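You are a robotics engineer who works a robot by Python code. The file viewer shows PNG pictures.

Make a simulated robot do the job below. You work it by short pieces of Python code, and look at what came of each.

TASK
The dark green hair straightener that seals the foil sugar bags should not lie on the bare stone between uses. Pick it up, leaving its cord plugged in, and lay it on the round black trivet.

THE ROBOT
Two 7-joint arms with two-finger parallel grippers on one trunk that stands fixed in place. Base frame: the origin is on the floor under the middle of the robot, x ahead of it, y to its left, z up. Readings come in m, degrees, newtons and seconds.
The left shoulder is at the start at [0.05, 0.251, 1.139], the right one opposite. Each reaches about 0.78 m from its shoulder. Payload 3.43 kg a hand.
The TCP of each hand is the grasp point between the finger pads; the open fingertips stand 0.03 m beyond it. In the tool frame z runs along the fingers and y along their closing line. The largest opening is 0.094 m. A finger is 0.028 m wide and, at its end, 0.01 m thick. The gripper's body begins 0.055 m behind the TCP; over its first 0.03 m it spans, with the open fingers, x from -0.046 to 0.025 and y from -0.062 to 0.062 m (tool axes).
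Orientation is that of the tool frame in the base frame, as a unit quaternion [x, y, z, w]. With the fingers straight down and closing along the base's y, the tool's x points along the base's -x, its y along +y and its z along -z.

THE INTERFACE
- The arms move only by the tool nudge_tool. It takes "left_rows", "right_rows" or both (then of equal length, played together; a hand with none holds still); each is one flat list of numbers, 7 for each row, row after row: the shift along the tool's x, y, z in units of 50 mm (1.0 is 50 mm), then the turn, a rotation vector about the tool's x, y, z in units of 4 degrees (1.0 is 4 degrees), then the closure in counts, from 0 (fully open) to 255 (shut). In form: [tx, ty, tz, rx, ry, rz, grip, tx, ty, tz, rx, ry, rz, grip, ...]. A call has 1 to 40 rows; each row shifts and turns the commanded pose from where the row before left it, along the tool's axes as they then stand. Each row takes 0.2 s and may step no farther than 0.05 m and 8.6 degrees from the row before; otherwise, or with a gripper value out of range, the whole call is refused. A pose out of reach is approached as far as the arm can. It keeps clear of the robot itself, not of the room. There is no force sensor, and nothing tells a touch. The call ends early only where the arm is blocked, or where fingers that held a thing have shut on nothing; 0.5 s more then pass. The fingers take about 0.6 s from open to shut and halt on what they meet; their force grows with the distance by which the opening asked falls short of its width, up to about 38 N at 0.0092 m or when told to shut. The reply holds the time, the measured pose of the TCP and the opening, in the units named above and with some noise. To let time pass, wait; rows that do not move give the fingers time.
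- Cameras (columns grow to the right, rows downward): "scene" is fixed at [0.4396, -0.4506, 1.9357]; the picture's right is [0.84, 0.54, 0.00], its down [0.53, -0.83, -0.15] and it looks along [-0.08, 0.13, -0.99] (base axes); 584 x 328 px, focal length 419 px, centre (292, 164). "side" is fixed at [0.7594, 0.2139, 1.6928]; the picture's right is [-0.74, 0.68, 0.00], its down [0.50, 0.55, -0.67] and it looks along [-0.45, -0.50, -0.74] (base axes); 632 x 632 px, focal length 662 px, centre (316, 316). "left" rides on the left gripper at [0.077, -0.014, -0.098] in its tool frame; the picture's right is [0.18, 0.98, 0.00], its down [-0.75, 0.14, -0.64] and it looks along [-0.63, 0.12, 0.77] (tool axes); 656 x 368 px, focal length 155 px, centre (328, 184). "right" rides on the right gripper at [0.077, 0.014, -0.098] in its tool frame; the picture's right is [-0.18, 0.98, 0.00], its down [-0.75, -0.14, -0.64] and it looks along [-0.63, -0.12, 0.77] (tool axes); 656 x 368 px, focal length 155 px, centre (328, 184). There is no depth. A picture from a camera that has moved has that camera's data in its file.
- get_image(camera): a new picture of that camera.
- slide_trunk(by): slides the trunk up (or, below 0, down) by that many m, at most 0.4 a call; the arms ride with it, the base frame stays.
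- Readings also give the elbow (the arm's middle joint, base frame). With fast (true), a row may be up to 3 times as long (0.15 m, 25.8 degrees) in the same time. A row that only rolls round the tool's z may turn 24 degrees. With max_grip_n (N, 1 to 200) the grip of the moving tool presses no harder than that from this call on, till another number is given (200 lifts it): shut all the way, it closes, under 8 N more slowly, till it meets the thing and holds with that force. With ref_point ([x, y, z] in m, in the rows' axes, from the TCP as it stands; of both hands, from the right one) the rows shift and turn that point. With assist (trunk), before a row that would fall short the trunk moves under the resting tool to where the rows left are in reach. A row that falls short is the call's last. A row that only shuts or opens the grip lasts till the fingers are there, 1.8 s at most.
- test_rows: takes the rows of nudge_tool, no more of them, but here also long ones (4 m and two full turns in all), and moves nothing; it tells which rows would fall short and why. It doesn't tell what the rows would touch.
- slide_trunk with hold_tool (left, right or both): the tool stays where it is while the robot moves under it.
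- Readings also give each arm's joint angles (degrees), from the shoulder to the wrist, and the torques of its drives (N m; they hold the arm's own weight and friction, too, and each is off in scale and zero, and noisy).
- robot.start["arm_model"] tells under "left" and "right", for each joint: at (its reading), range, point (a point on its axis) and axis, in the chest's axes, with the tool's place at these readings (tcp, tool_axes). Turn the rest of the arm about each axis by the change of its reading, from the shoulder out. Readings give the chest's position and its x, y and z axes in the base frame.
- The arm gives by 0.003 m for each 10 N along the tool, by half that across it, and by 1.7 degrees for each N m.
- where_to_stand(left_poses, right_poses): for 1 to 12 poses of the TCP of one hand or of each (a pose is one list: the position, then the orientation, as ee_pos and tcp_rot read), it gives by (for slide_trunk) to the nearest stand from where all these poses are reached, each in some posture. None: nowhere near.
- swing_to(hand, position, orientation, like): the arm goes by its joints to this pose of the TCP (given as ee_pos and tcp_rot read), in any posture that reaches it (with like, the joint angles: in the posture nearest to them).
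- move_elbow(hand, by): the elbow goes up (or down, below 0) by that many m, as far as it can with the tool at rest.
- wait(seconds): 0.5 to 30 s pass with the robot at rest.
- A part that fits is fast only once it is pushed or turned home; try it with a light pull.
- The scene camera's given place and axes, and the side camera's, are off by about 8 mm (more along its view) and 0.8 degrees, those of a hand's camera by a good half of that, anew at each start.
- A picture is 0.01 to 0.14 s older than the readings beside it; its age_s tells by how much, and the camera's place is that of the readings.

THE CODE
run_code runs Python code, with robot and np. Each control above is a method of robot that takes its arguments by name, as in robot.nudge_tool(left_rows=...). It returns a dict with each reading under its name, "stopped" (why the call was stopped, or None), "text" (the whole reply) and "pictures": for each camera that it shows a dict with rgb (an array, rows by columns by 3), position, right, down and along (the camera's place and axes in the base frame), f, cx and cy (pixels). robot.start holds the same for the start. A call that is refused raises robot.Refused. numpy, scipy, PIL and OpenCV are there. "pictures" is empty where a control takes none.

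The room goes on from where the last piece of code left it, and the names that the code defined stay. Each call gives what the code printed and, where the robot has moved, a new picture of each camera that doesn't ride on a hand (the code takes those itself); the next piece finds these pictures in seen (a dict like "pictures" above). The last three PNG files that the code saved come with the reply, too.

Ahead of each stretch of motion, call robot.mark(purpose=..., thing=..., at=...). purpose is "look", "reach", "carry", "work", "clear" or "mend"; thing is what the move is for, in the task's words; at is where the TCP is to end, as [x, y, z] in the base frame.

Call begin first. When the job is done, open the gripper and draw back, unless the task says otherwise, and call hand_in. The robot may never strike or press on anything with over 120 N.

Request:
begin()

```text
The code runs in /workdir/runs/start0.
clock: 0.0
left_ee_pos: [0.2782, -0.0284, 1.2206]
left_tcp_rot: [-0.001, 1.0, 0.001, 0.0]
left_gripper_width: 0.0941
left_joint angles: [121.2, 0.6, -68.0, 86.9, -57.7, 110.6, -81.4]
left_joint torques: [9.2, 3.22, 5.26, -1.81, -0.01, -0.06, 0.07]
left_elbow: [0.3019, 0.2362, 1.2985]
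right_ee_pos: [0.2681, -0.3789, 1.1361]
right_tcp_rot: [0.0, 1.0, 0.0, 0.001]
right_gripper_width: 0.094
right_joint angles: [17.4, 108.2, 14.5, 123.1, -56.5, 105.6, -142.7]
right_joint torques: [3.98, 7.22, 4.42, -2.74, 0.05, 0.03, -0.02]
right_elbow: [0.0387, -0.5323, 1.2379]
trunk travel left (down, up): [-0.354, 0.078]
chest position: [0.0004, 0.0001, 1.1396]
chest axes: [[1.0, 0.0, 0.0], [0.0, 1.0, 0.0], [0.0, 0.0, 1.0]]
at 0 s; pictures: scene, side
```

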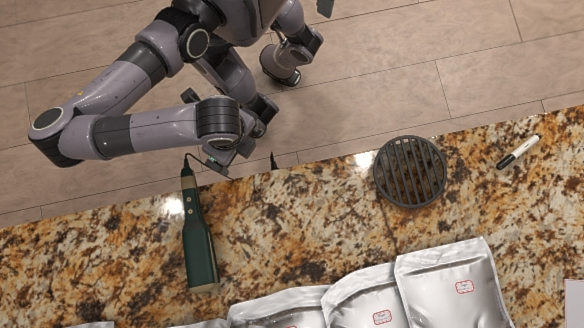

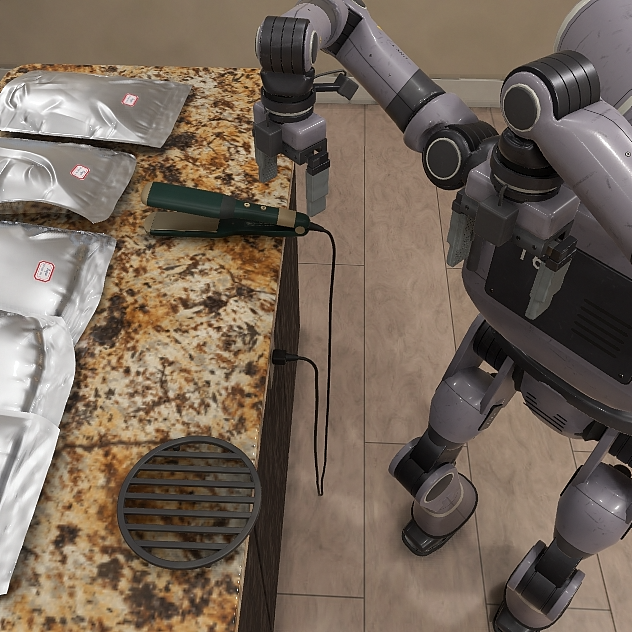

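```python
from PIL import Image
import cv2
print(robot.start.keys())
print(robot.start['arm_model'])
P={}
for c in ['scene','side','left','right']:
    r=robot.get_image(camera=c)
    p=r['pictures'][c]; P[c]=p
    print(c,{k:v for k,v in p.items() if k!='rgb'})
def crop(p,box,s,name):
    im=Image.fromarray(p['rgb']).crop(box)
    im=im.resize((im.width*s,im.height*s),Image.LANCZOS); im.save(name)
crop(P['scene'],(150,110,480,328),4,'a.png')
crop(P['side'],(120,150,360,290),6,'b.png')
Image.fromarray(np.vstack([P['left']['rgb'],P['right']['rgb']])).resize((1312,1472),Image.LANCZOS).save('c.png')
```

```text
dict_keys(['stopped', 'text', 'clock', 'left_ee_pos', 'left_tcp_rot', 'left_gripper_width', 'left_joint angles', 'left_joint torques', 'left_elbow', 'right_ee_pos', 'right_tcp_rot', 'right_gripper_width', 'right_joint angles', 'right_joint torques', 'right_elbow', 'trunk travel left (down, up)', 'chest position', 'chest axes', 'pictures', 'arm_model'])
{'left': {'at': [121.22, 0.62, -67.99, 86.9, -57.71, 110.64, -81.39], 'range': [[-66.0, 170.0], [-23.0, 147.0], [-147.0, 147.0], [2.0, 144.0], [-164.0, 164.0], [-115.0, 115.0], [-172.0, 172.0]], 'point': [[0.05, 0.1867, 0.0], [0.05, 0.2511, 0.0], [0.1263, 0.2521, 0.0463], [0.3008, 0.2358, 0.1608], [0.3052, 0.1518, 0.2033], [0.2779, -0.0294, 0.2725], [0.278, -0.0295, 0.2175]], 'axis': [[0.0, -1.0, 0.0], [-0.5183, 0.0, 0.8552], [-0.8551, -0.0108, -0.5183], [0.484, -0.3747, -0.7907], [0.1392, 0.9251, -0.3532], [0.9889, -0.1487, 0.0002], [-0.0001, 0.0009, 1.0]], 'slides': [False, False, False, False, False, False, False], 'tcp': [0.278, -0.0296, 0.0825], 'tool_axes': [[-1.0, -0.001, -0.0001], [-0.001, 1.0, -0.0009], [0.0001, -0.0009, -1.0]]}, 'right': {'at': [17.44, 108.22, 14.51, 123.1, -56.48, 105.63, -142.68], 'range':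 [[-66.0, 170.0], [-23.0, 147.0], [-147.0, 147.0], [2.0, 144.0], [-164.0, 164.0], [-115.0, 115.0], [-172.0, 172.0]], 'point': [[0.05, -0.1867, 0.0], [0.05, -0.2511, 0.0], [0.0416, -0.3359, 0.0266], [0.0392, -0.5322, 0.0991], [0.1174, -0.4934, 0.1347], [0.2672, -0.379, 0.1877], [0.2673, -0.379, 0.1327]], 'axis': [[0.0, -1.0, 0.0], [-0.954, 0.0, -0.2997], [-0.0937, -0.9498, 0.2984], [-0.5147, 0.3028, 0.8021], [0.7651, 0.5844, 0.2704], [-0.6068, 0.7949, -0.001], [0.0013, -0.0002, -1.0]], 'slides': [False, False, False, False, False, False, False], 'tcp': [0.2675, -0.379, -0.0023], 'tool_axes': [[-1.0, -0.0005, -0.0013], [-0.0005, 1.0, -0.0002], [0.0013, -0.0002, -1.0]]}}
scene {'position': array([ 0.4396, -0.4506,  1.9357]), 'right': array([0.843, 0.538, 0.   ]), 'down': array([ 0.5318, -0.8334, -0.1505]), 'along': array([-0.081 ,  0.1269, -0.9886]), 'f': 418.6, 'cx': 292.0, 'cy': 164.0, 'age_s': 0.116}
side {'position': array([0.7594, 0.2139, 1.6928]), 'right': array([-0.7374,  0.6754,  0.    ]), 'down': array([ 0.4996,  0.5455, -0.673 ]), 'along': array([-0.4545, -0.4963, -0.7397]), 'f': 662.4, 'cx': 316.0, 'cy': 316.0, 'age_s': 0.121}
left {'position': array([ 0.2007, -0.0426,  1.3194]), 'right': array([-0.1843,  0.9829, -0.0017]), 'down': array([0.7532, 0.1423, 0.6422]), 'along': array([ 0.6315,  0.1172, -0.7664]), 'f': 155.0, 'cx': 328.0, 'cy': 184.0, 'age_s': 0.134}
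right {'position': array([ 0.1897, -0.3658,  1.2345]), 'right': array([0.1821, 0.9833, 0.0014]), 'down': array([ 0.752 , -0.1401,  0.644 ]), 'along': array([ 0.6334, -0.1162, -0.765 ]), 'f': 155.0, 'cx': 328.0, 'cy': 184.0, 'age_s': 0.12}
at 0 s; pictures: a.png, b.png, c.png
```

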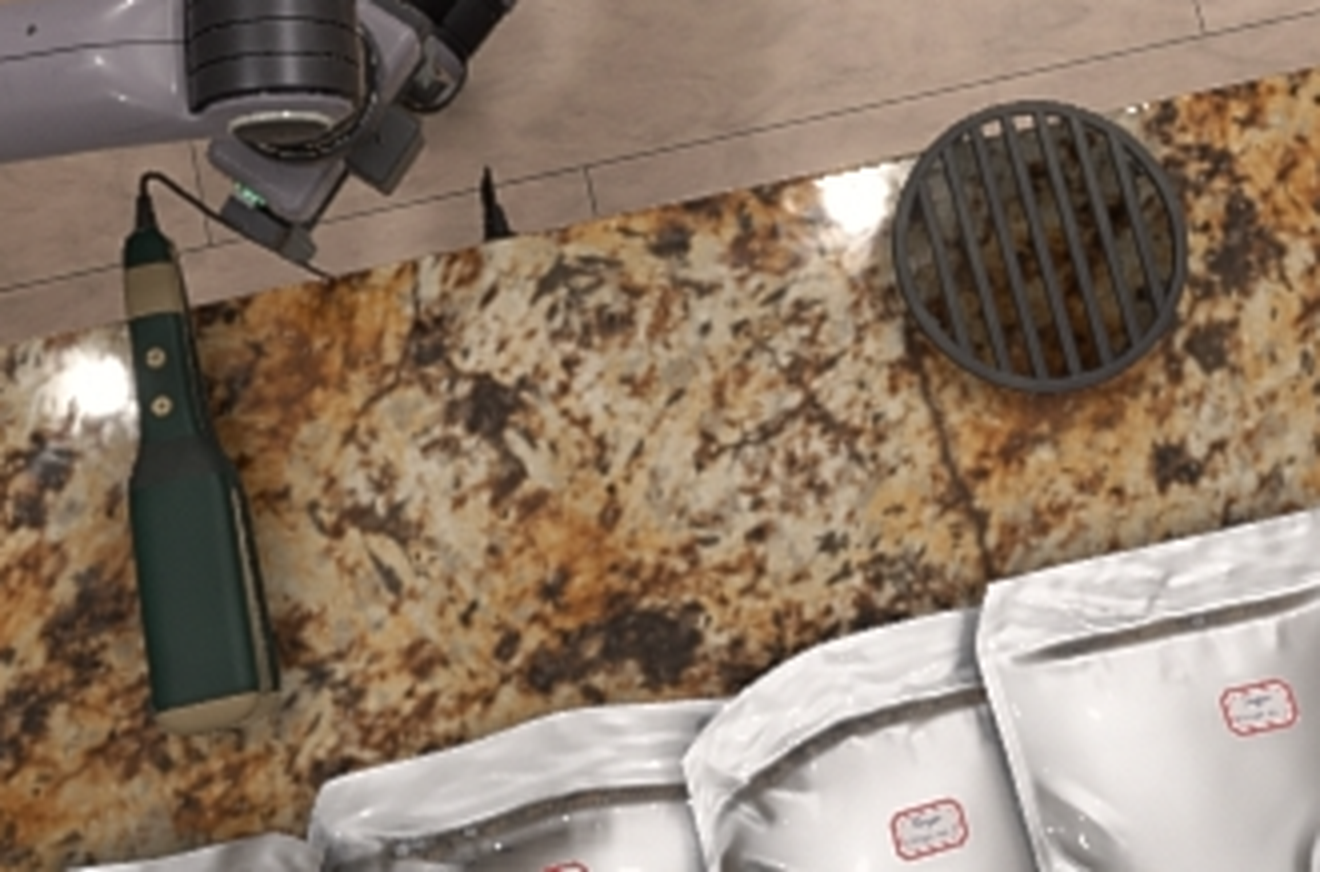

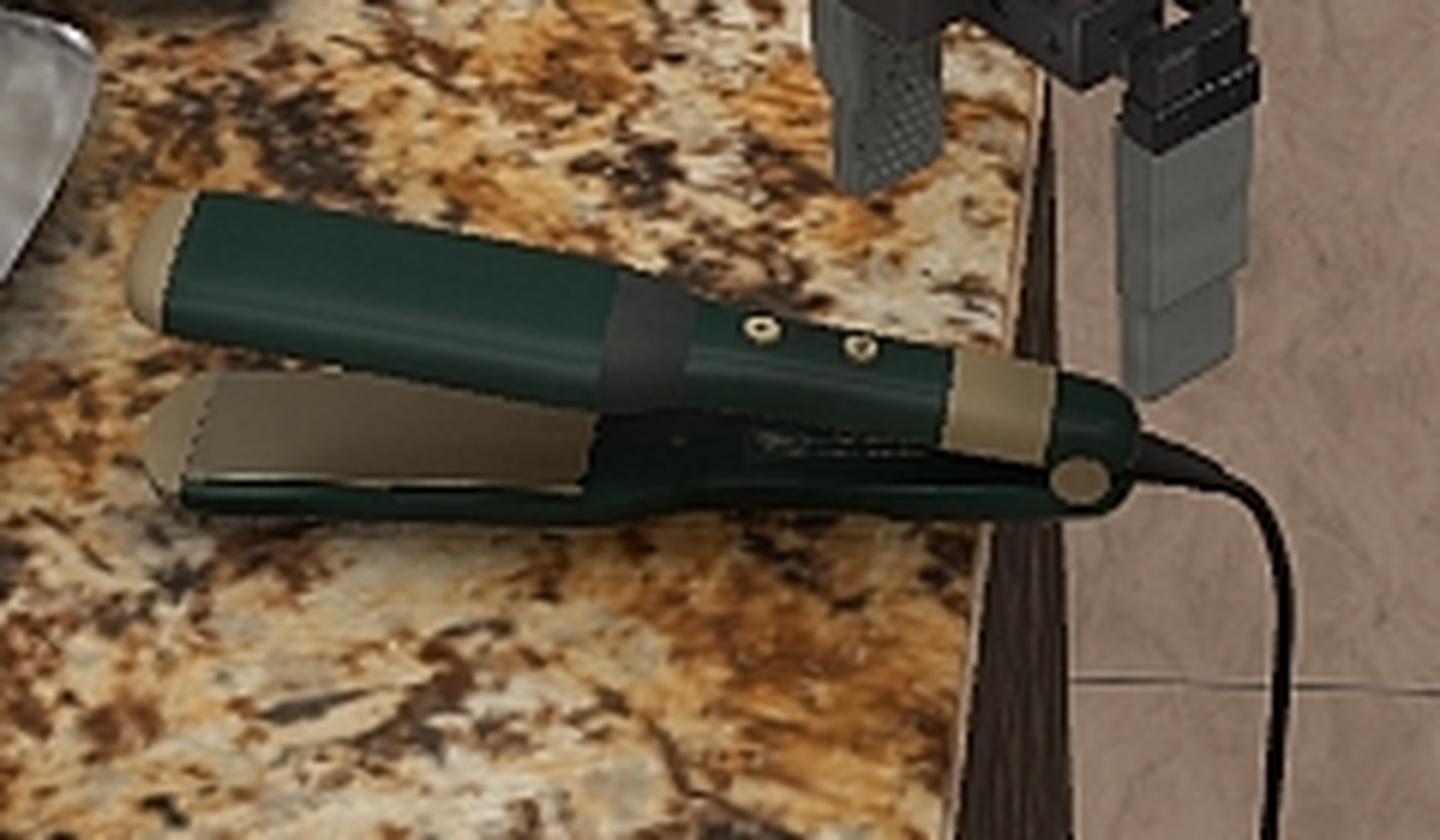

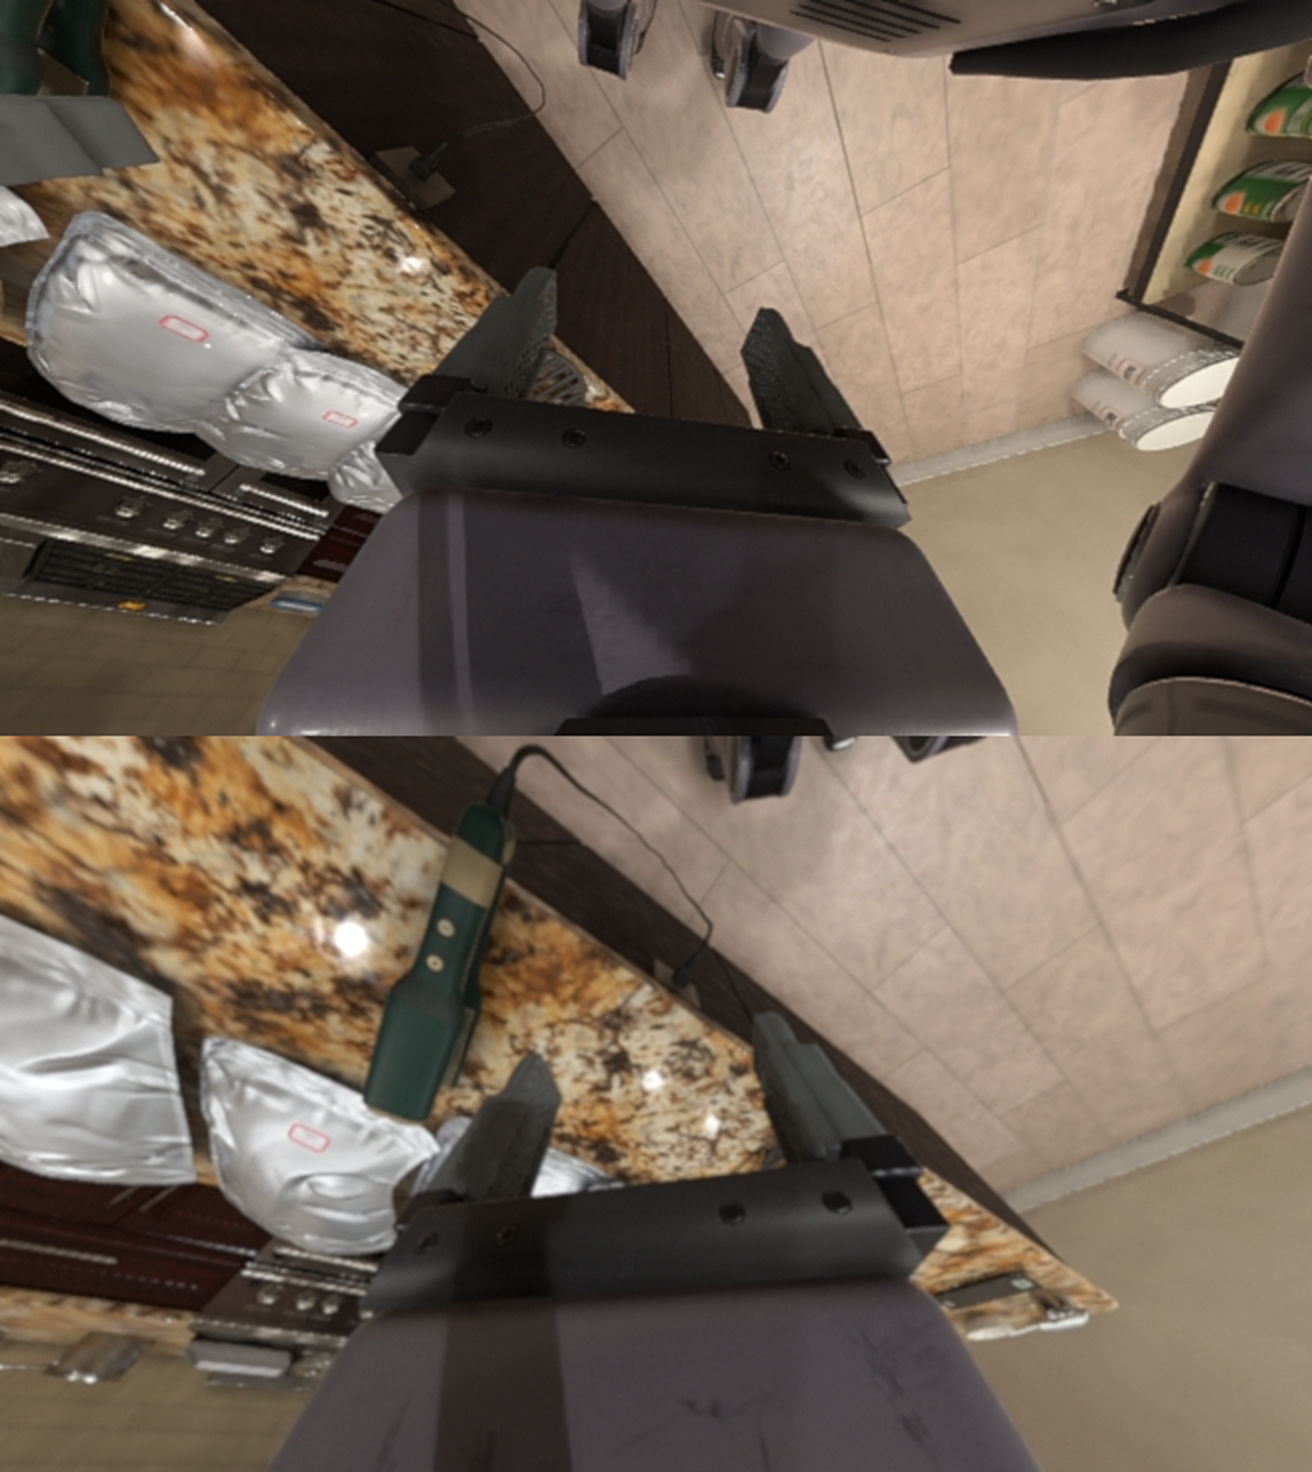

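```python
def ray(p,u,v):
    d=p['along']+p['right']*(u-p['cx'])/p['f']+p['down']*(v-p['cy'])/p['f']
    return np.array(p['position']),d/np.linalg.norm(d)
def tri(obs):
    A=np.zeros((3,3));b=np.zeros(3);R=[]
    for p,u,v in obs:
        o,d=ray(p,u,v);M=np.eye(3)-np.outer(d,d);A+=M;b+=M@o;R.append((o,M))
    x=np.linalg.solve(A,b)
    return x.round(4),[round(float(np.linalg.norm(M@(x-o))),4) for o,M in R]
def onz(p,u,v,z):
    o,d=ray(p,u,v);return (o+d*(z-o[2])/d[2]).round(4)
def proj(p,x):
    d=np.array(x)-p['position'];z=d@p['along']
    return np.array([p['cx']+p['f']*(d@p['right'])/z,p['cy']+p['f']*(d@p['down'])/z])
sc=lambda x,y:(P['scene'],150+x/4,110+y/4)
sd=lambda x,y:(P['side'],120+x/6,150+y/6)
rt=lambda x,y:(P['right'],x/2,(y-736)/2)
for n,o in dict(b1=[sc(156,357),sd(861,347),rt(446,927)],b2=[sc(162,405),sd(762,327),rt(435,963)],
   cordbase=[sc(145,228),sd(1140,450),rt(494,808)],tip=[sc(208,728),sd(128,262),rt(395,1117)]).items():
    print(n,tri(o),tri(o[:2]),tri(o[1:]))
crop(P['side'],(90,410,290,600),6,'a.png')
crop(P['right'],(150,0,300,200),7,'b.png')
crop(P['scene'],(165,140,245,300),9,'c.png')
```

```text
b1 (array([ 0.207 , -0.5253,  0.9688]), [0.0031, 0.0036, 0.0045]) (array([ 0.2048, -0.5249,  0.964 ]), [0.0019, 0.0019]) (array([ 0.2074, -0.5289,  0.9651]), [0.0035, 0.0035])
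b2 (array([ 0.2273, -0.545 ,  0.9757]), [0.0031, 0.0038, 0.0043]) (array([ 0.2249, -0.5452,  0.9701]), [0.0018, 0.0018]) (array([ 0.2282, -0.5477,  0.973 ]), [0.0036, 0.0036])
cordbase (array([ 0.1485, -0.4692,  0.9312]), [0.0047, 0.0032, 0.0056]) (array([ 0.1468, -0.4671,  0.9285]), [0.0027, 0.0027]) (array([ 0.1474, -0.4748,  0.9241]), [0.0031, 0.0031])
tip (array([ 0.3537, -0.6726,  0.9925]), [0.0049, 0.0044, 0.0032]) (array([ 0.3512, -0.6759,  0.9852]), [0.0034, 0.0034]) (array([ 0.3566, -0.6739,  0.9913]), [0.0027, 0.0027])
at 0 s; pictures: a.png, b.png, c.png
```

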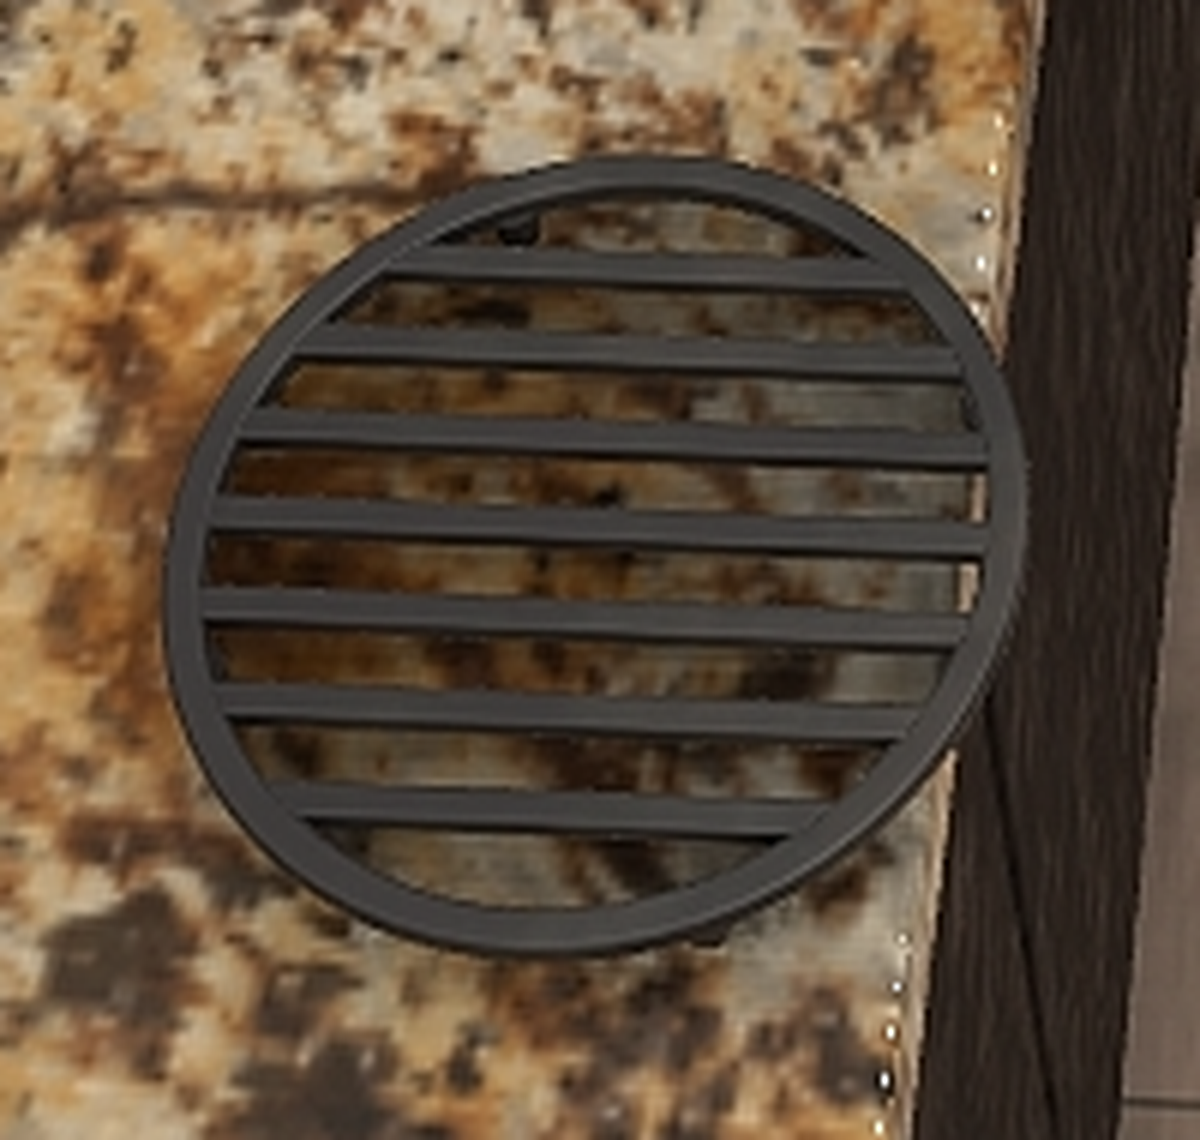

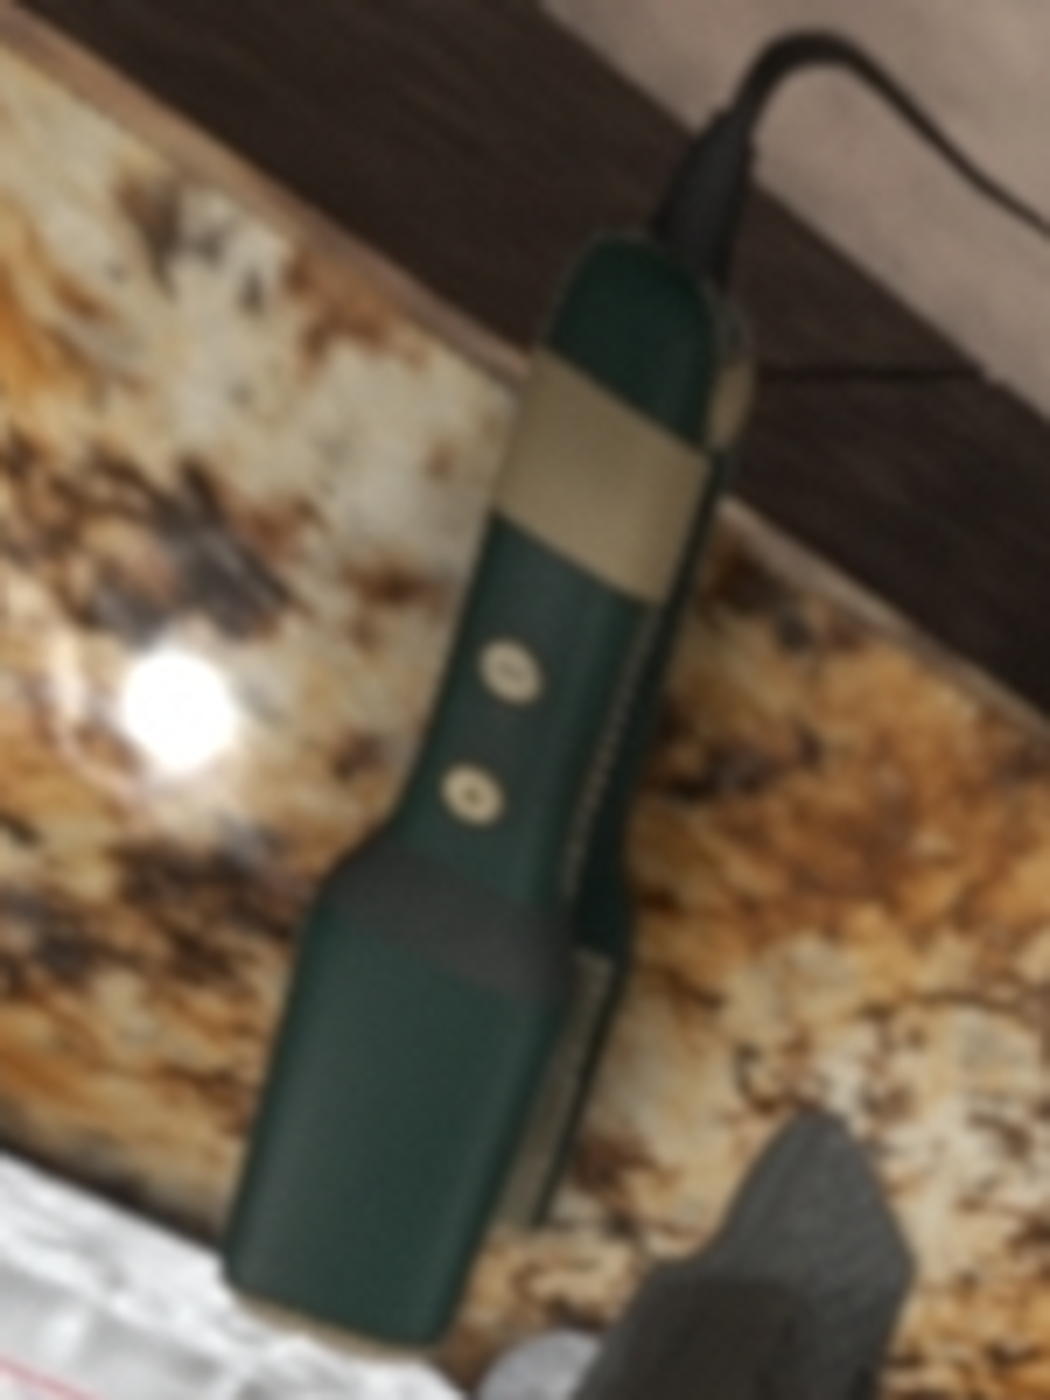

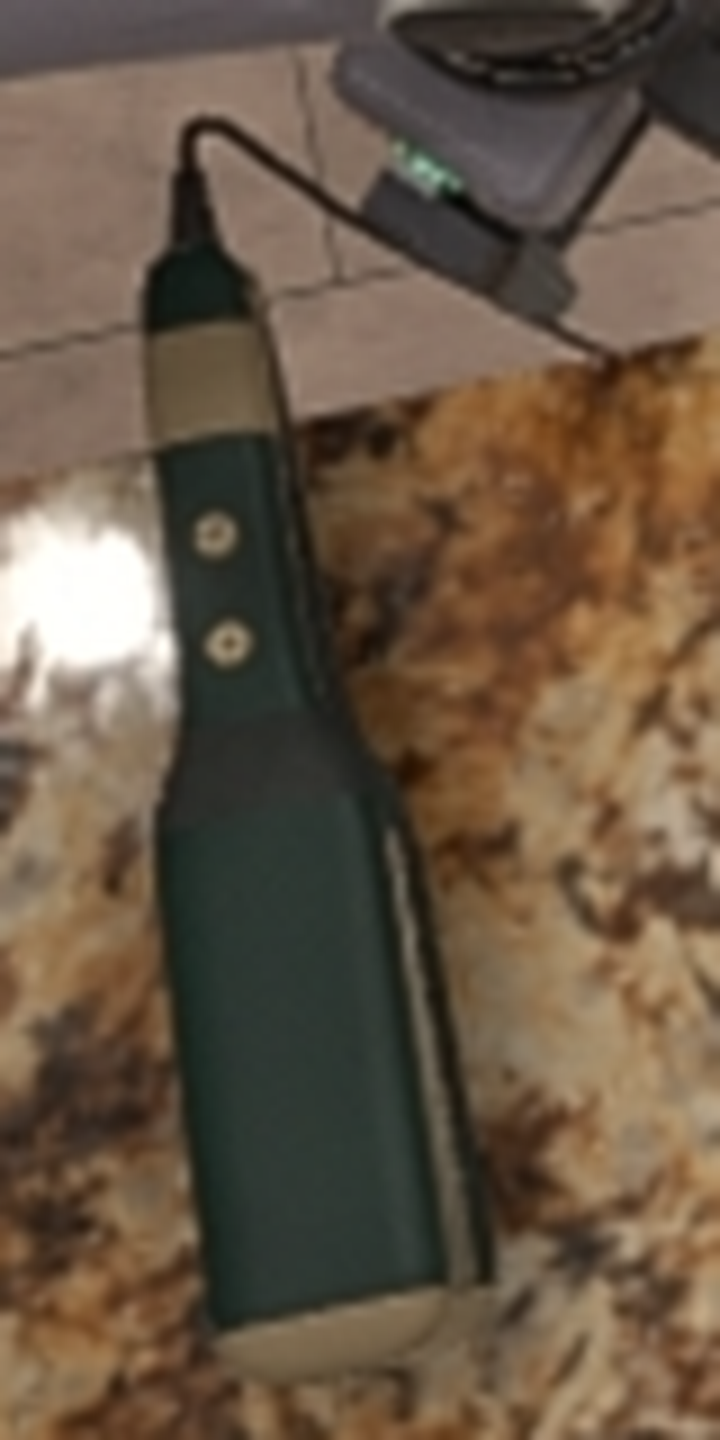

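```python
def avgimg(c,n=6):
    L=[robot.get_image(camera=c)['pictures'][c] for i in range(n)]
    p=dict(L[0]); p['rgb']=np.mean([l['rgb'].astype(float) for l in L],0).round().astype(np.uint8)
    for k in ['position','right','down','along']: p[k]=np.mean([l[k] for l in L],0)
    return p
P0={c:avgimg(c,4) for c in P}
def ortho(p,z,x0=0.0,y0=-0.9,W=900,H=1100,res=0.001):
    xs=x0+(np.arange(W)+.5)*res; ys=y0+(np.arange(H)+.5)*res
    X,Y=np.meshgrid(xs,ys,indexing='ij')
    D=np.stack([X,Y,np.full_like(X,z)],-1)-p['position']
    Z=D@p['along'];u=p['cx']+p['f']*(D@p['right'])/Z-.5;v=p['cy']+p['f']*(D@p['down'])/Z-.5
    u[Z<=0.01]=-10
    return cv2.remap(p['rgb'],u.astype(np.float32),v.astype(np.float32),cv2.INTER_CUBIC)
O={c:ortho(P0[c],0.91) for c in P0}
Image.fromarray(np.vstack([np.hstack([O['scene'],O['side']]),np.hstack([O['left'],O['right']])])).save('a.png')
print(robot.get_image(camera='side')['text'])
```

```text
taken
at 0 s; pictures: none, as the robot has not moved
```

View /workdir/runs/start0/a.png

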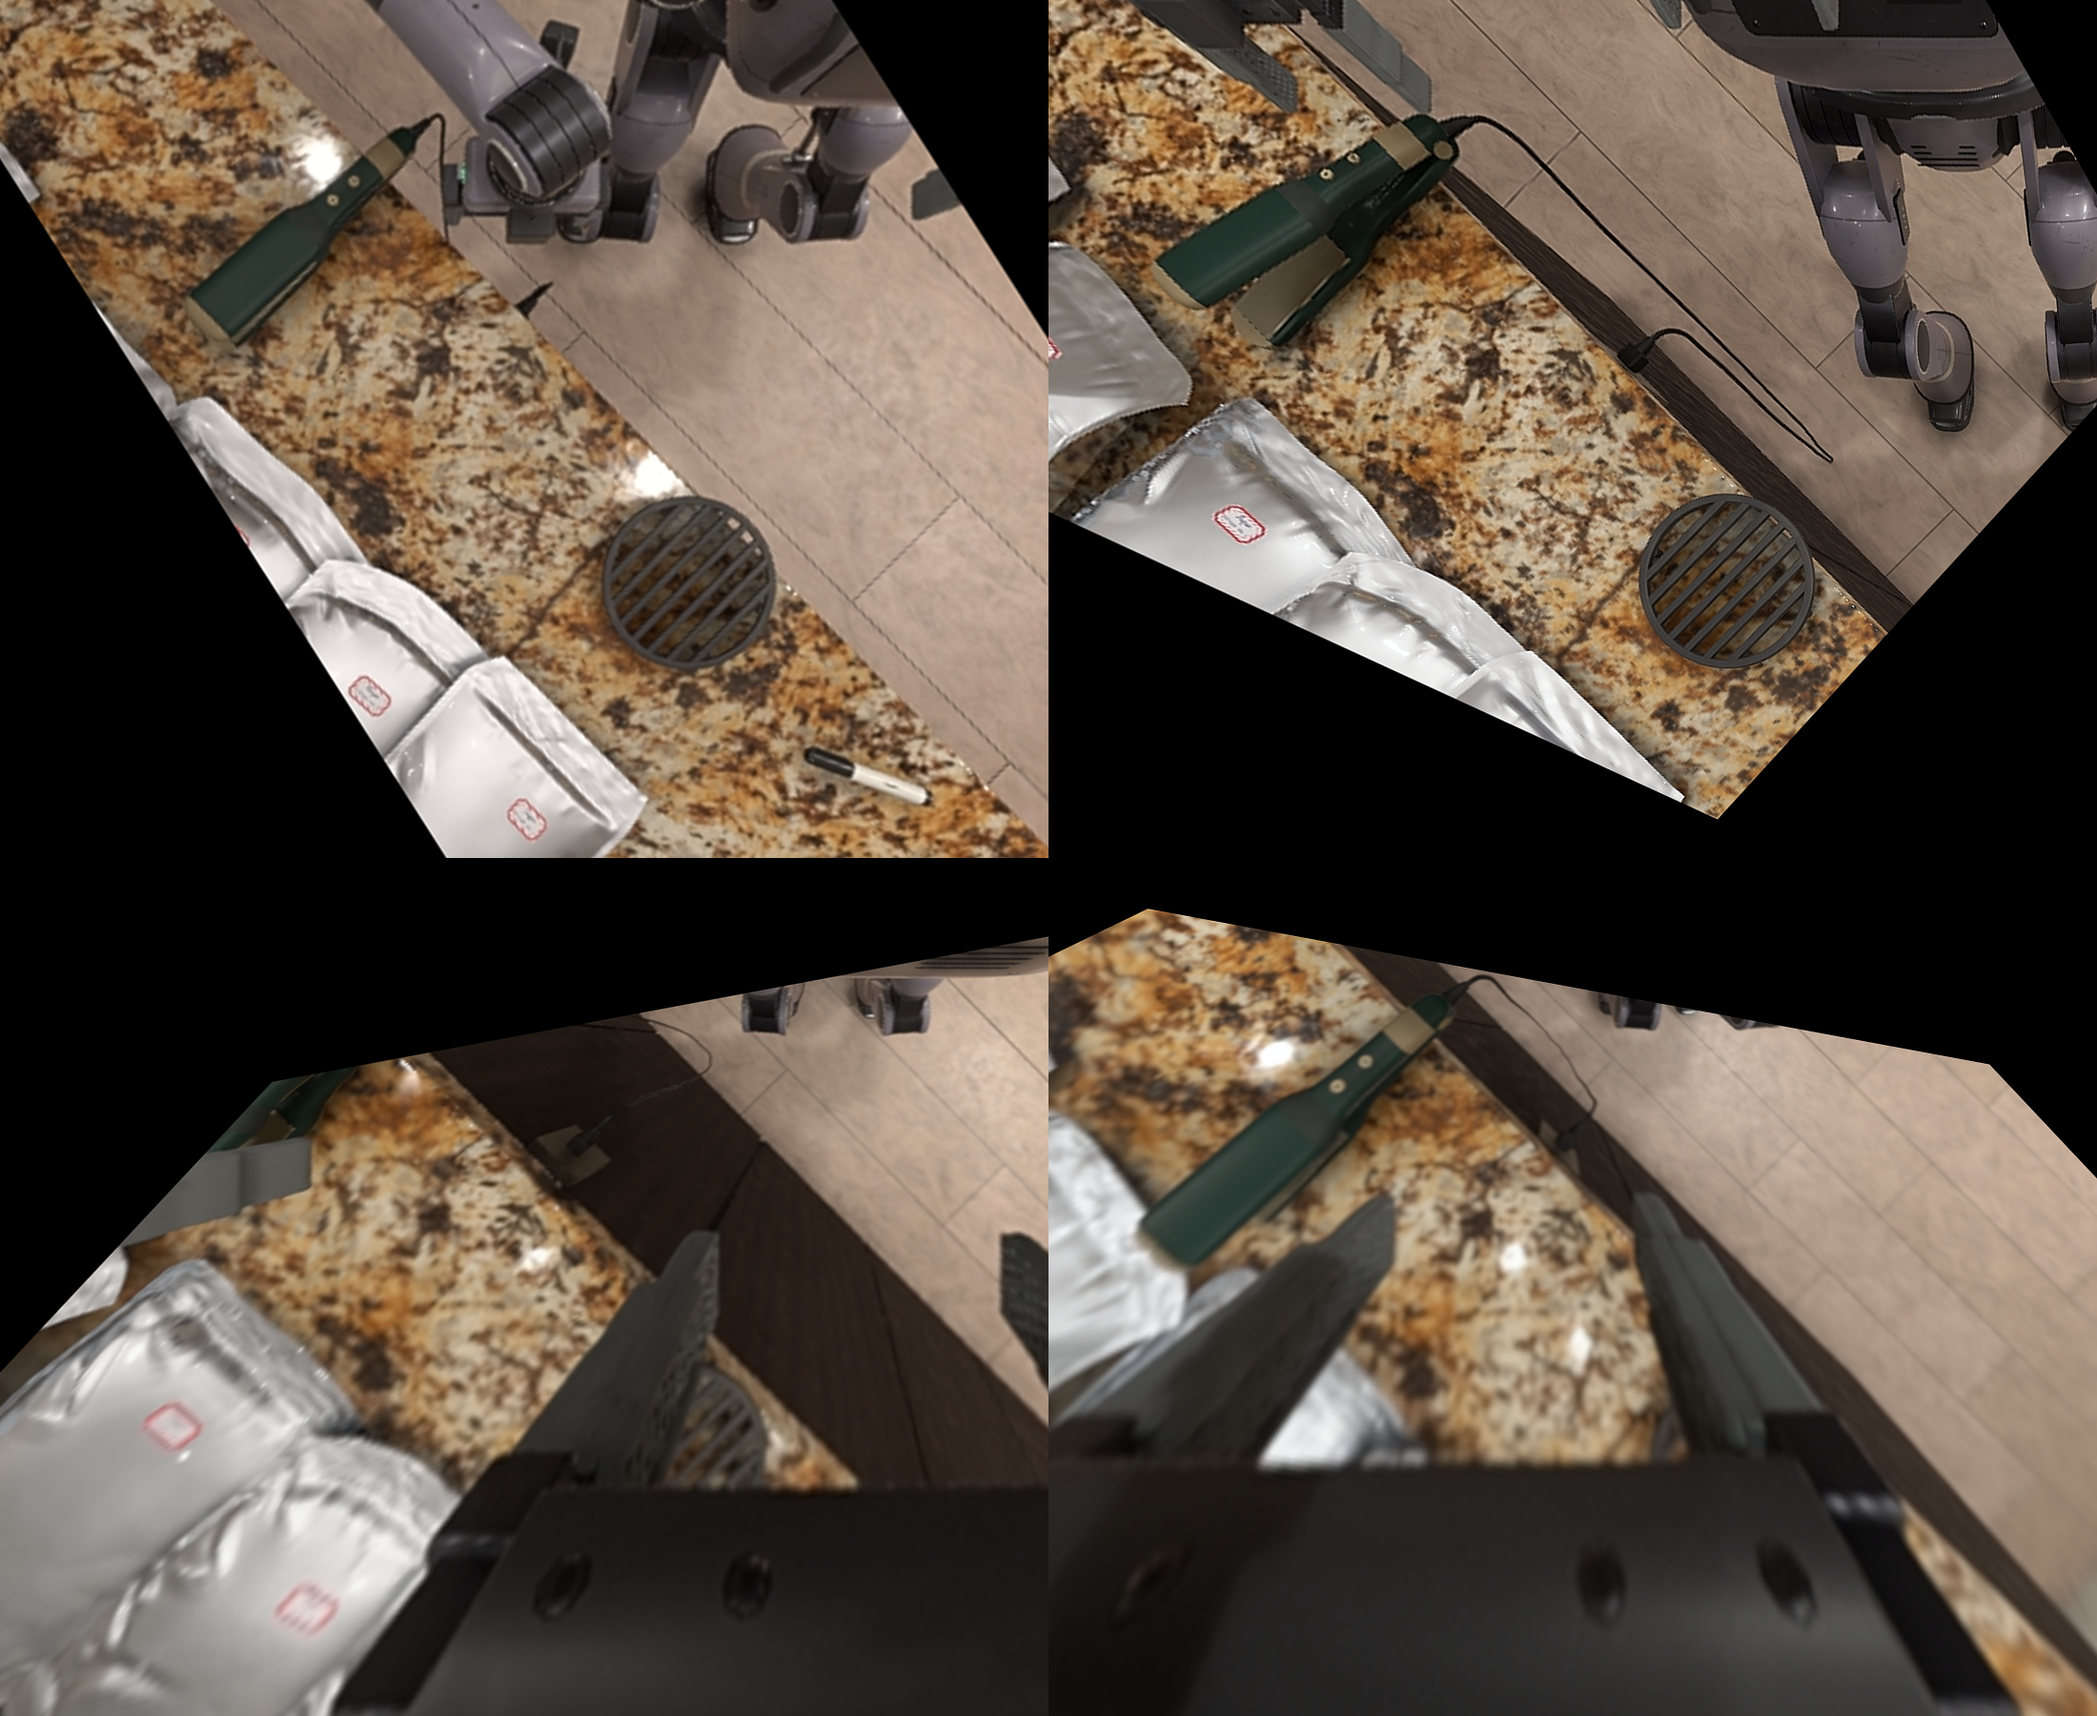

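```python
from scipy.optimize import least_squares
from scipy.spatial.transform import Rotation as Rot
def g(im,s=1.5):
    a=cv2.cvtColor(im,cv2.COLOR_RGB2GRAY).astype(np.float32)
    return cv2.GaussianBlur(a,(0,0),s)-cv2.GaussianBlur(a,(0,0),14)
def match(ref,oth,z,pts,h=22,s=22,thr=0.75):
    A=g(ortho(ref,z),2.0);B=g(ortho(oth,z),1.5);out={}
    for k,(i,j) in enumerate(pts):
        if i-h-s<0 or j-h-s<0 or i+h+s>=900 or j+h+s>=1100: continue
        T=A[i-h:i+h+1,j-h:j+h+1];S=B[i-h-s:i+h+s+1,j-h-s:j+h+s+1]
        if T.std()<5: continue
        r=cv2.matchTemplate(S,T,cv2.TM_CCOEFF_NORMED);_,m,_,(b,a)=cv2.minMaxLoc(r)
        if m<thr or a in(0,2*s) or b in (0,2*s): continue
        da=.5*(r[a-1,b]-r[a+1,b])/(r[a-1,b]-2*m+r[a+1,b]);db=.5*(r[a,b-1]-r[a,b+1])/(r[a,b-1]-2*m+r[a,b+1])
        out[k]=proj(oth,[(i+a-s+da+.5)/1000,-.9+(j+b-s+db+.5)/1000,z])
    return out
k=2200/2122
poly=np.array([(20,25),(200,25),(290,130),(170,290),(200,370),(290,370),(410,250),(620,480),(585,590),(650,700),(760,700),(800,640),(830,650),(700,780),(540,630),(400,540),(230,380),(100,280)])*k
pts=[(i,j) for i in range(45,880,18) for j in range(45,1080,18) if cv2.pointPolygonTest(poly.astype(np.float32),(j,i),True)>8]
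W0=np.array([[(i+.5)/1000,-.9+(j+.5)/1000] for i,j in pts])
M={'scene':{k:proj(P0['scene'],[*W0[k],.91]) for k in range(len(pts))}}
for c in ['side','left','right']:
    M[c]=match(P0['scene'],P0[c],.91,pts);print(c,len(M[c]),len(pts))
def adj(p,q):
    Rm=Rot.from_rotvec(q[3:]).as_matrix();o=dict(p)
    o['position']=p['position']+q[:3]
    for k in['right','down','along']:o[k]=Rm@p[k]
    return o
cs=['scene','side','left','right']
def onzv(p,uv,z):
    uv=np.array(uv);d=p['along']+np.outer((uv[:,0]-p['cx'])/p['f'],p['right'])+np.outer((uv[:,1]-p['cy'])/p['f'],p['down'])
    return p['position']+d*((z-p['position'][2])/d[:,2])[:,None]
feat=[{'scene':(165+215/9,140+534/9),'side':(120+861/6,150+347/6),'right':(150+511/7,672/7)},
      {'scene':(165+229/9,140+643/9),'side':(120+762/6,150+327/6),'right':(150+473/7,796/7)}]
def res(x):
    C={c:adj(P0[c],x[6*i:6*i+6]) for i,c in enumerate(cs)};z=x[24];r=[]
    for c in cs[1:]:
        ks=list(M[c]);a=onzv(C[c],[M[c][k] for k in ks],z);b=onzv(C['scene'],[M['scene'][k] for k in ks],z)
        r+=list(((a-b)[:,:2]/0.001).ravel())
    for f in feat:
        X=tri([(C[c],*f[c]) for c in f])[0]
    for i,c in enumerate(cs):
        s=1 if i<2 else .55
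        r+=list(x[6*i:6*i+3]/(.006*s))+list(x[6*i+3:6*i+6]/(np.radians(.55)*s))
    return np.array(r)
x0=np.zeros(25);x0[24]=.91
S=least_squares(res,x0,loss='soft_l1',x_scale=.01)
print(S.x[:24].reshape(4,6).round(4),S.x[24],np.median(np.abs(S.fun)))
C={c:adj(P0[c],S.x[6*i:6*i+6]) for i,c in enumerate(cs)}
print(np.sqrt(np.diag(np.linalg.inv(S.jac.T@S.jac))).round(4))
for f in feat: print(tri([(C[c],*f[c]) for c in f]))
```

```text
side 319 362
left 178 362
right 254 362
[[-0.0002 -0.0031 -0.0019  0.0009 -0.0052  0.0034]
 [-0.0018 -0.0013  0.0034  0.0022 -0.0025  0.0037]
 [ 0.0006 -0.0014  0.0034  0.0048 -0.0039  0.0032]
 [-0.      0.0038 -0.0047 -0.0002 -0.0033 -0.0059]] 0.9083536334595448 0.07300160736664618
[0.0032 0.0041 0.0043 0.0029 0.0025 0.0039 0.0042 0.0039 0.0037 0.0011
 0.0011 0.0039 0.0023 0.0028 0.0037 0.0013 0.0014 0.0039 0.0023 0.0033
 0.004  0.001  0.001  0.0039 0.0055]
(array([ 0.2092, -0.5272,  0.9642]), [0.0002, 0.0002, 0.0001])
(array([ 0.2294, -0.5474,  0.9703]), [0.0001, 0.0002, 0.0002])
at 0 s; pictures: none, as the robot has not moved
```

```python
zc=S.x[24]
# trivet circle fit
side_rim=np.array([(660,156),(800,185),(930,275),(1005,380),(1028,500),(1005,640),(935,765),(830,860),(700,925),(550,950),(400,925),(280,850),(195,740),(167,610),(190,480),(260,345),(380,240),(520,176)])/6+[90,410]
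sc_rim=np.array([(1035,100),(1135,137),(1187,245),(1148,347),(1045,391),(940,352),(894,245),(933,143)])/4+[150,110]
def rr(x):
    a=onzv(C['side'],side_rim,x[2]);b=onzv(C['scene'],sc_rim,x[2])
    return np.linalg.norm(np.vstack([a,b])[:,:2]-x[:2],axis=1)-x[3]
T=least_squares(rr,[.6,-.18,.93,.09]);print('trivet',T.x.round(4),np.abs(T.fun).max())
print('bar',onz(C['side'],90+210/6,410+512/6,T.x[2]),onz(C['side'],90+985/6,410+540/6,T.x[2]))
print('edge',[onz(C['scene'],150+x/4,110+y/4,zc) for x,y in[(0,347),(335,277),(600,215),(1320,66)]])
print('plug',tri([(C['scene'],150+487/4,110+170/4),(C['side'],305,359)]),tri([(C['left'],425/2,165/2),(C['side'],278,356)]))
print('loop',tri([(C['left'],543/2,100/2),(C['side'],321,495)]))
scc=lambda x,y:(C['scene'],165+x/9,140+y/9)
sdd=lambda x,y:(C['side'],120+x/6,150+y/6)
rtt=lambda x,y:(C['right'],150+x/7,y/7)
print('pivot',tri([sdd(1081,480),rtt(732,400),scc(256,297)]))
print('relief end',tri([sdd(1225,480),rtt(737,120),scc(190,165)]))
print('plate near corner',tri([sdd(582,487),rtt(610,965),scc(392,828)]))
print('plate far corner',tri([sdd(186,480),scc(472,1283)]))
print('top cap corner',tri([sdd(165,330),scc(447,1285)]))
crop(P0['side'],(130,165,330,260),8,'a.png')
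crop(P0['side'],(240,200,380,520),4,'b.png')
crop(P0['left'],(0,0,330,140),4,'c.png')
```

```text
trivet [ 0.6128 -0.1823  0.924   0.0894] 0.0016736000311364796
bar [ 0.6721 -0.2404  0.924 ] [ 0.5554 -0.1257  0.924 ]
edge [array([ 0.1123, -0.5775,  0.9084]), array([ 0.2603, -0.431 ,  0.9084]), array([ 0.3767, -0.3102,  0.9084]), array([0.7065, 0.0151, 0.9084])]
plug (array([ 0.2953, -0.3154,  0.8136]), [0.0062, 0.0062]) (array([ 0.326 , -0.3564,  0.8016]), [0.0039, 0.0039])
loop (array([ 0.2452, -0.338 ,  0.2233]), [0.0033, 0.0033])
pivot (array([ 0.1739, -0.4713,  0.9286]), [0.0002, 0.0005, 0.0004])
relief end (array([ 0.1346, -0.452 ,  0.9185]), [0.0004, 0.0007, 0.0005])
plate near corner (array([ 0.2845, -0.5679,  0.9287]), [0.0003, 0.0004, 0.0006])
plate far corner (array([ 0.3669, -0.6536,  0.9245]), [0.0003, 0.0003])
top cap corner (array([ 0.3663, -0.6453,  0.985 ]), [0.0002, 0.0002])
at 0 s; pictures: a.png, b.png, c.png
```

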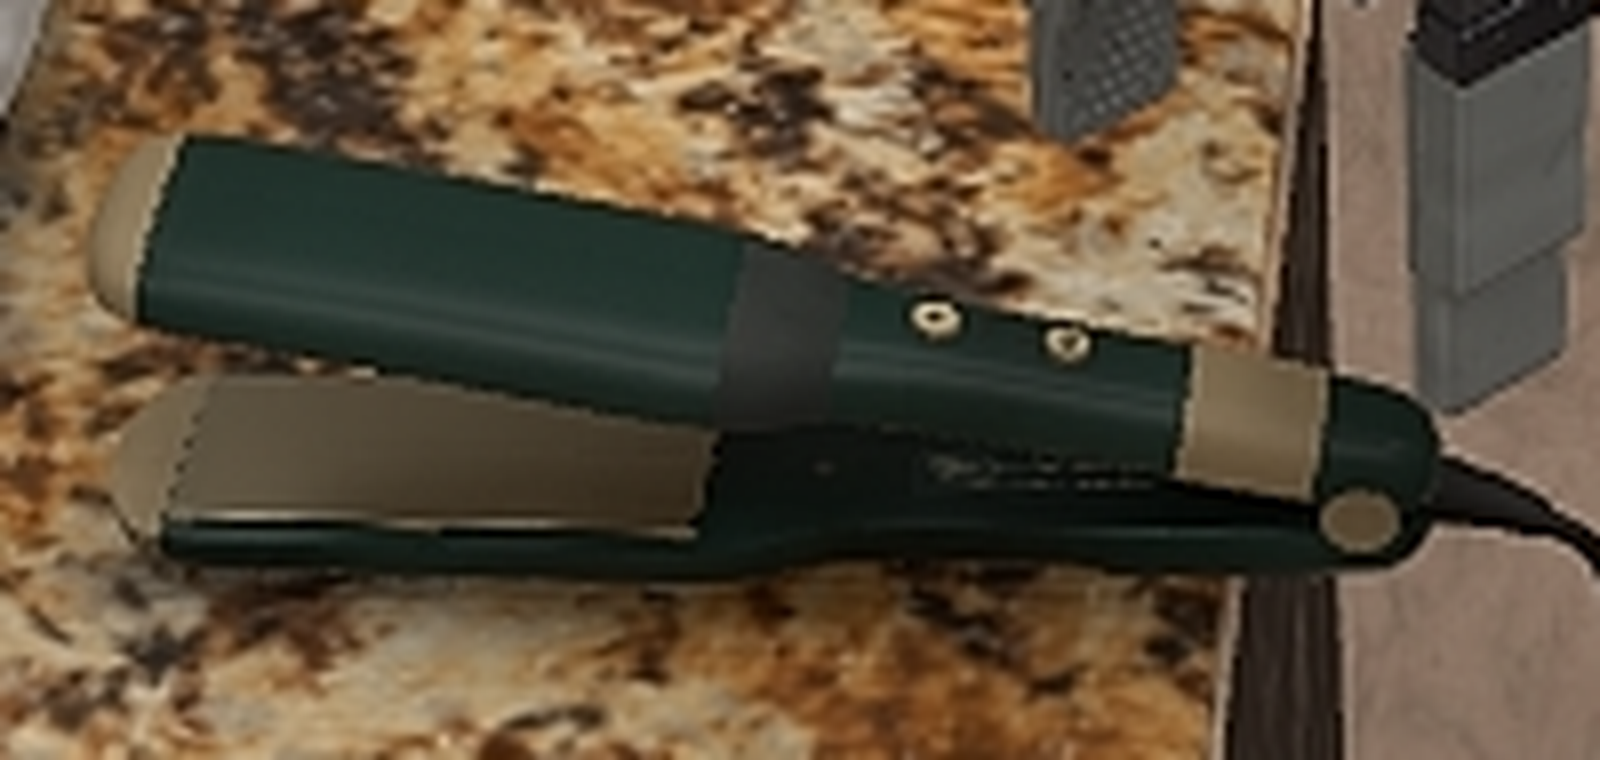

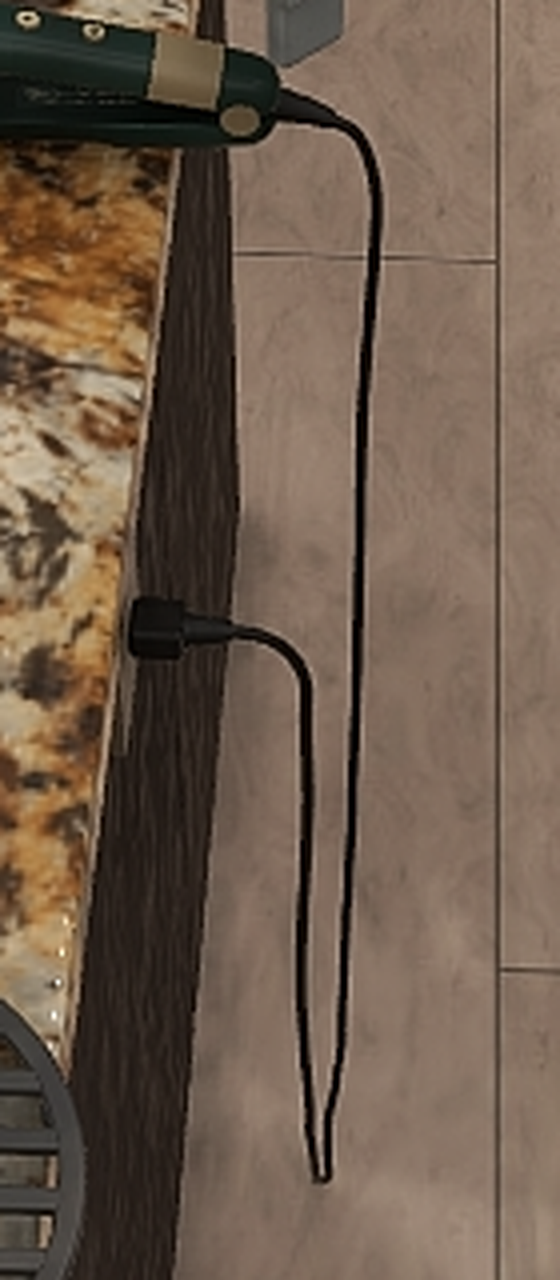

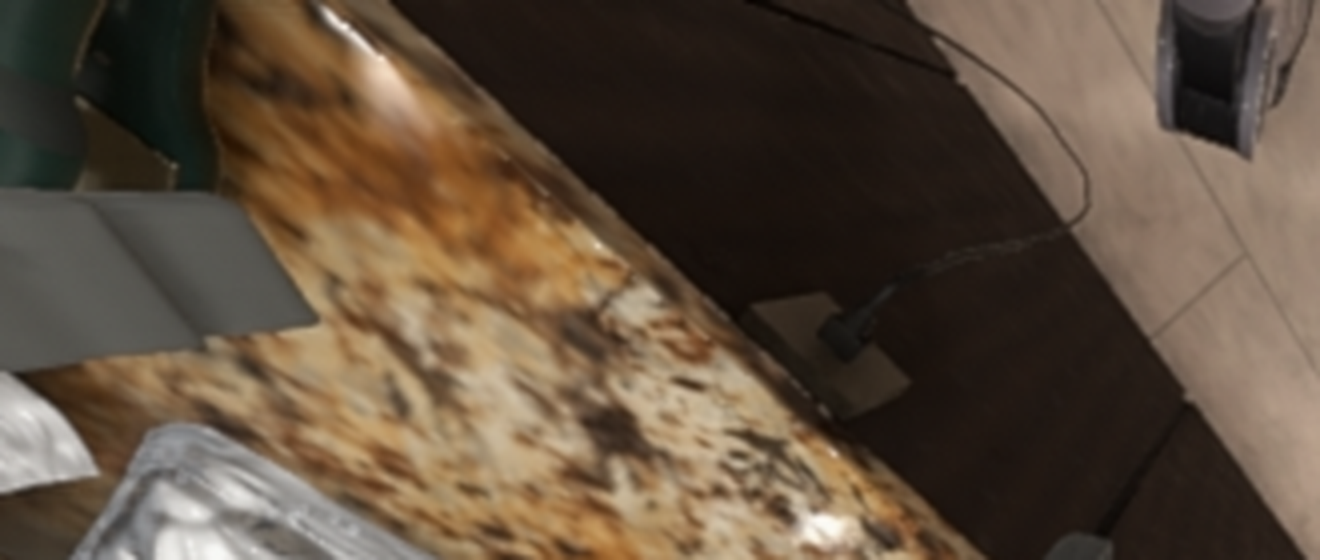

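```python
from PIL import ImageDraw
ea=np.array([1,-1,0])/2**.5; eb=np.array([1,1,0])/2**.5; ez=np.array([0,0,1.])
AB=lambda a,b,z:a*ea+b*eb+z*ez
toab=lambda x:np.array([x@ea,x@eb,x[2]]).round(4)
def state(n=6,h='right'):
    L=[robot.get_image(camera='scene') for i in range(n)]
    if h+'_ee_pos' not in L[0]: return None
    return np.mean([l[h+'_ee_pos'] for l in L],0),Rot.from_quat([l[h+'_tcp_rot'] for l in L]).mean()
print(state(2))
def fingers(pos,R,w):
    L=[]
    for s in(1,-1):
        L.append([pos+R.apply([x,s*y,.03]) for x,y in[(-.014,w/2),(.014,w/2),(.014,w/2+.01),(-.014,w/2+.01),(-.014,w/2)]])
    return L
def overlay(p,box,s,lines,name=None):
    im=Image.fromarray(p['rgb']).crop(box);im=im.resize((im.width*s,im.height*s),Image.LANCZOS);d=ImageDraw.Draw(im)
    for l in lines: d.line([tuple((proj(p,x)-box[:2])*s) for x in l],fill=(255,0,0),width=1)
    if name: im.save(name)
    return im
st=robot.start
FR=fingers(np.array(st['right_ee_pos']),Rot.from_quat(st['right_tcp_rot']),.094)
FL=fingers(np.array(st['left_ee_pos']),Rot.from_quat(st['left_tcp_rot']),.094)
overlay(C['side'],(240,120,350,230),9,FR,'a.png')
overlay(C['side'],(430,210,590,330),7,FL,'b.png')
overlay(C['right'],(180,110,480,270),4,FR,'c.png')
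print('neck start',toab(onz(*scc(245,715),.974)),'neck end',toab(onz(*scc(265,810),.979)))
print('handle edges',toab(onz(*scc(177,650),.955)),toab(onz(*scc(312,625),.952)),toab(onz(*scc(331,620),.925)))
Rg=Rot.from_euler('z',-45,degrees=True)*Rot.from_quat([0,1,0,0])
def mkrows(p0,R0,poses,grip):
    rows=[]
    for i,(p,R) in enumerate(poses):
        gq=grip[i] if hasattr(grip,'__len__') else grip
        rows+=list(R0.inv().apply(p-p0)/.05)+list(np.degrees((R0.inv()*R).as_rotvec())/4)+[gq]
        p0,R0=p,R
    return [float(x) for x in rows]
p0=np.array(st['right_ee_pos']);R0=Rot.from_quat([0,1,0,0])
way=[AB(.548,-.225,1.03),AB(.548,-.225,.944),AB(.53,-.225,1.02),AB(.51,0.04,1.03),AB(.52,.3044,1.02),AB(.52,.3044,.958),AB(.52,.3044,1.08)]
print(robot.test_rows(right_rows=mkrows(p0,R0,[(w,Rg) for w in way],0))['text'])
```

```text
None
neck start [ 0.5682 -0.2234  0.974 ] neck end [ 0.5927 -0.2216  0.979 ]
handle edges [ 0.5468 -0.2418  0.955 ] [ 0.5476 -0.2072  0.952 ] [ 0.545  -0.2075  0.925 ]
every row is in reach
at 0 s; pictures: scene, side, a.png, b.png, c.png
```

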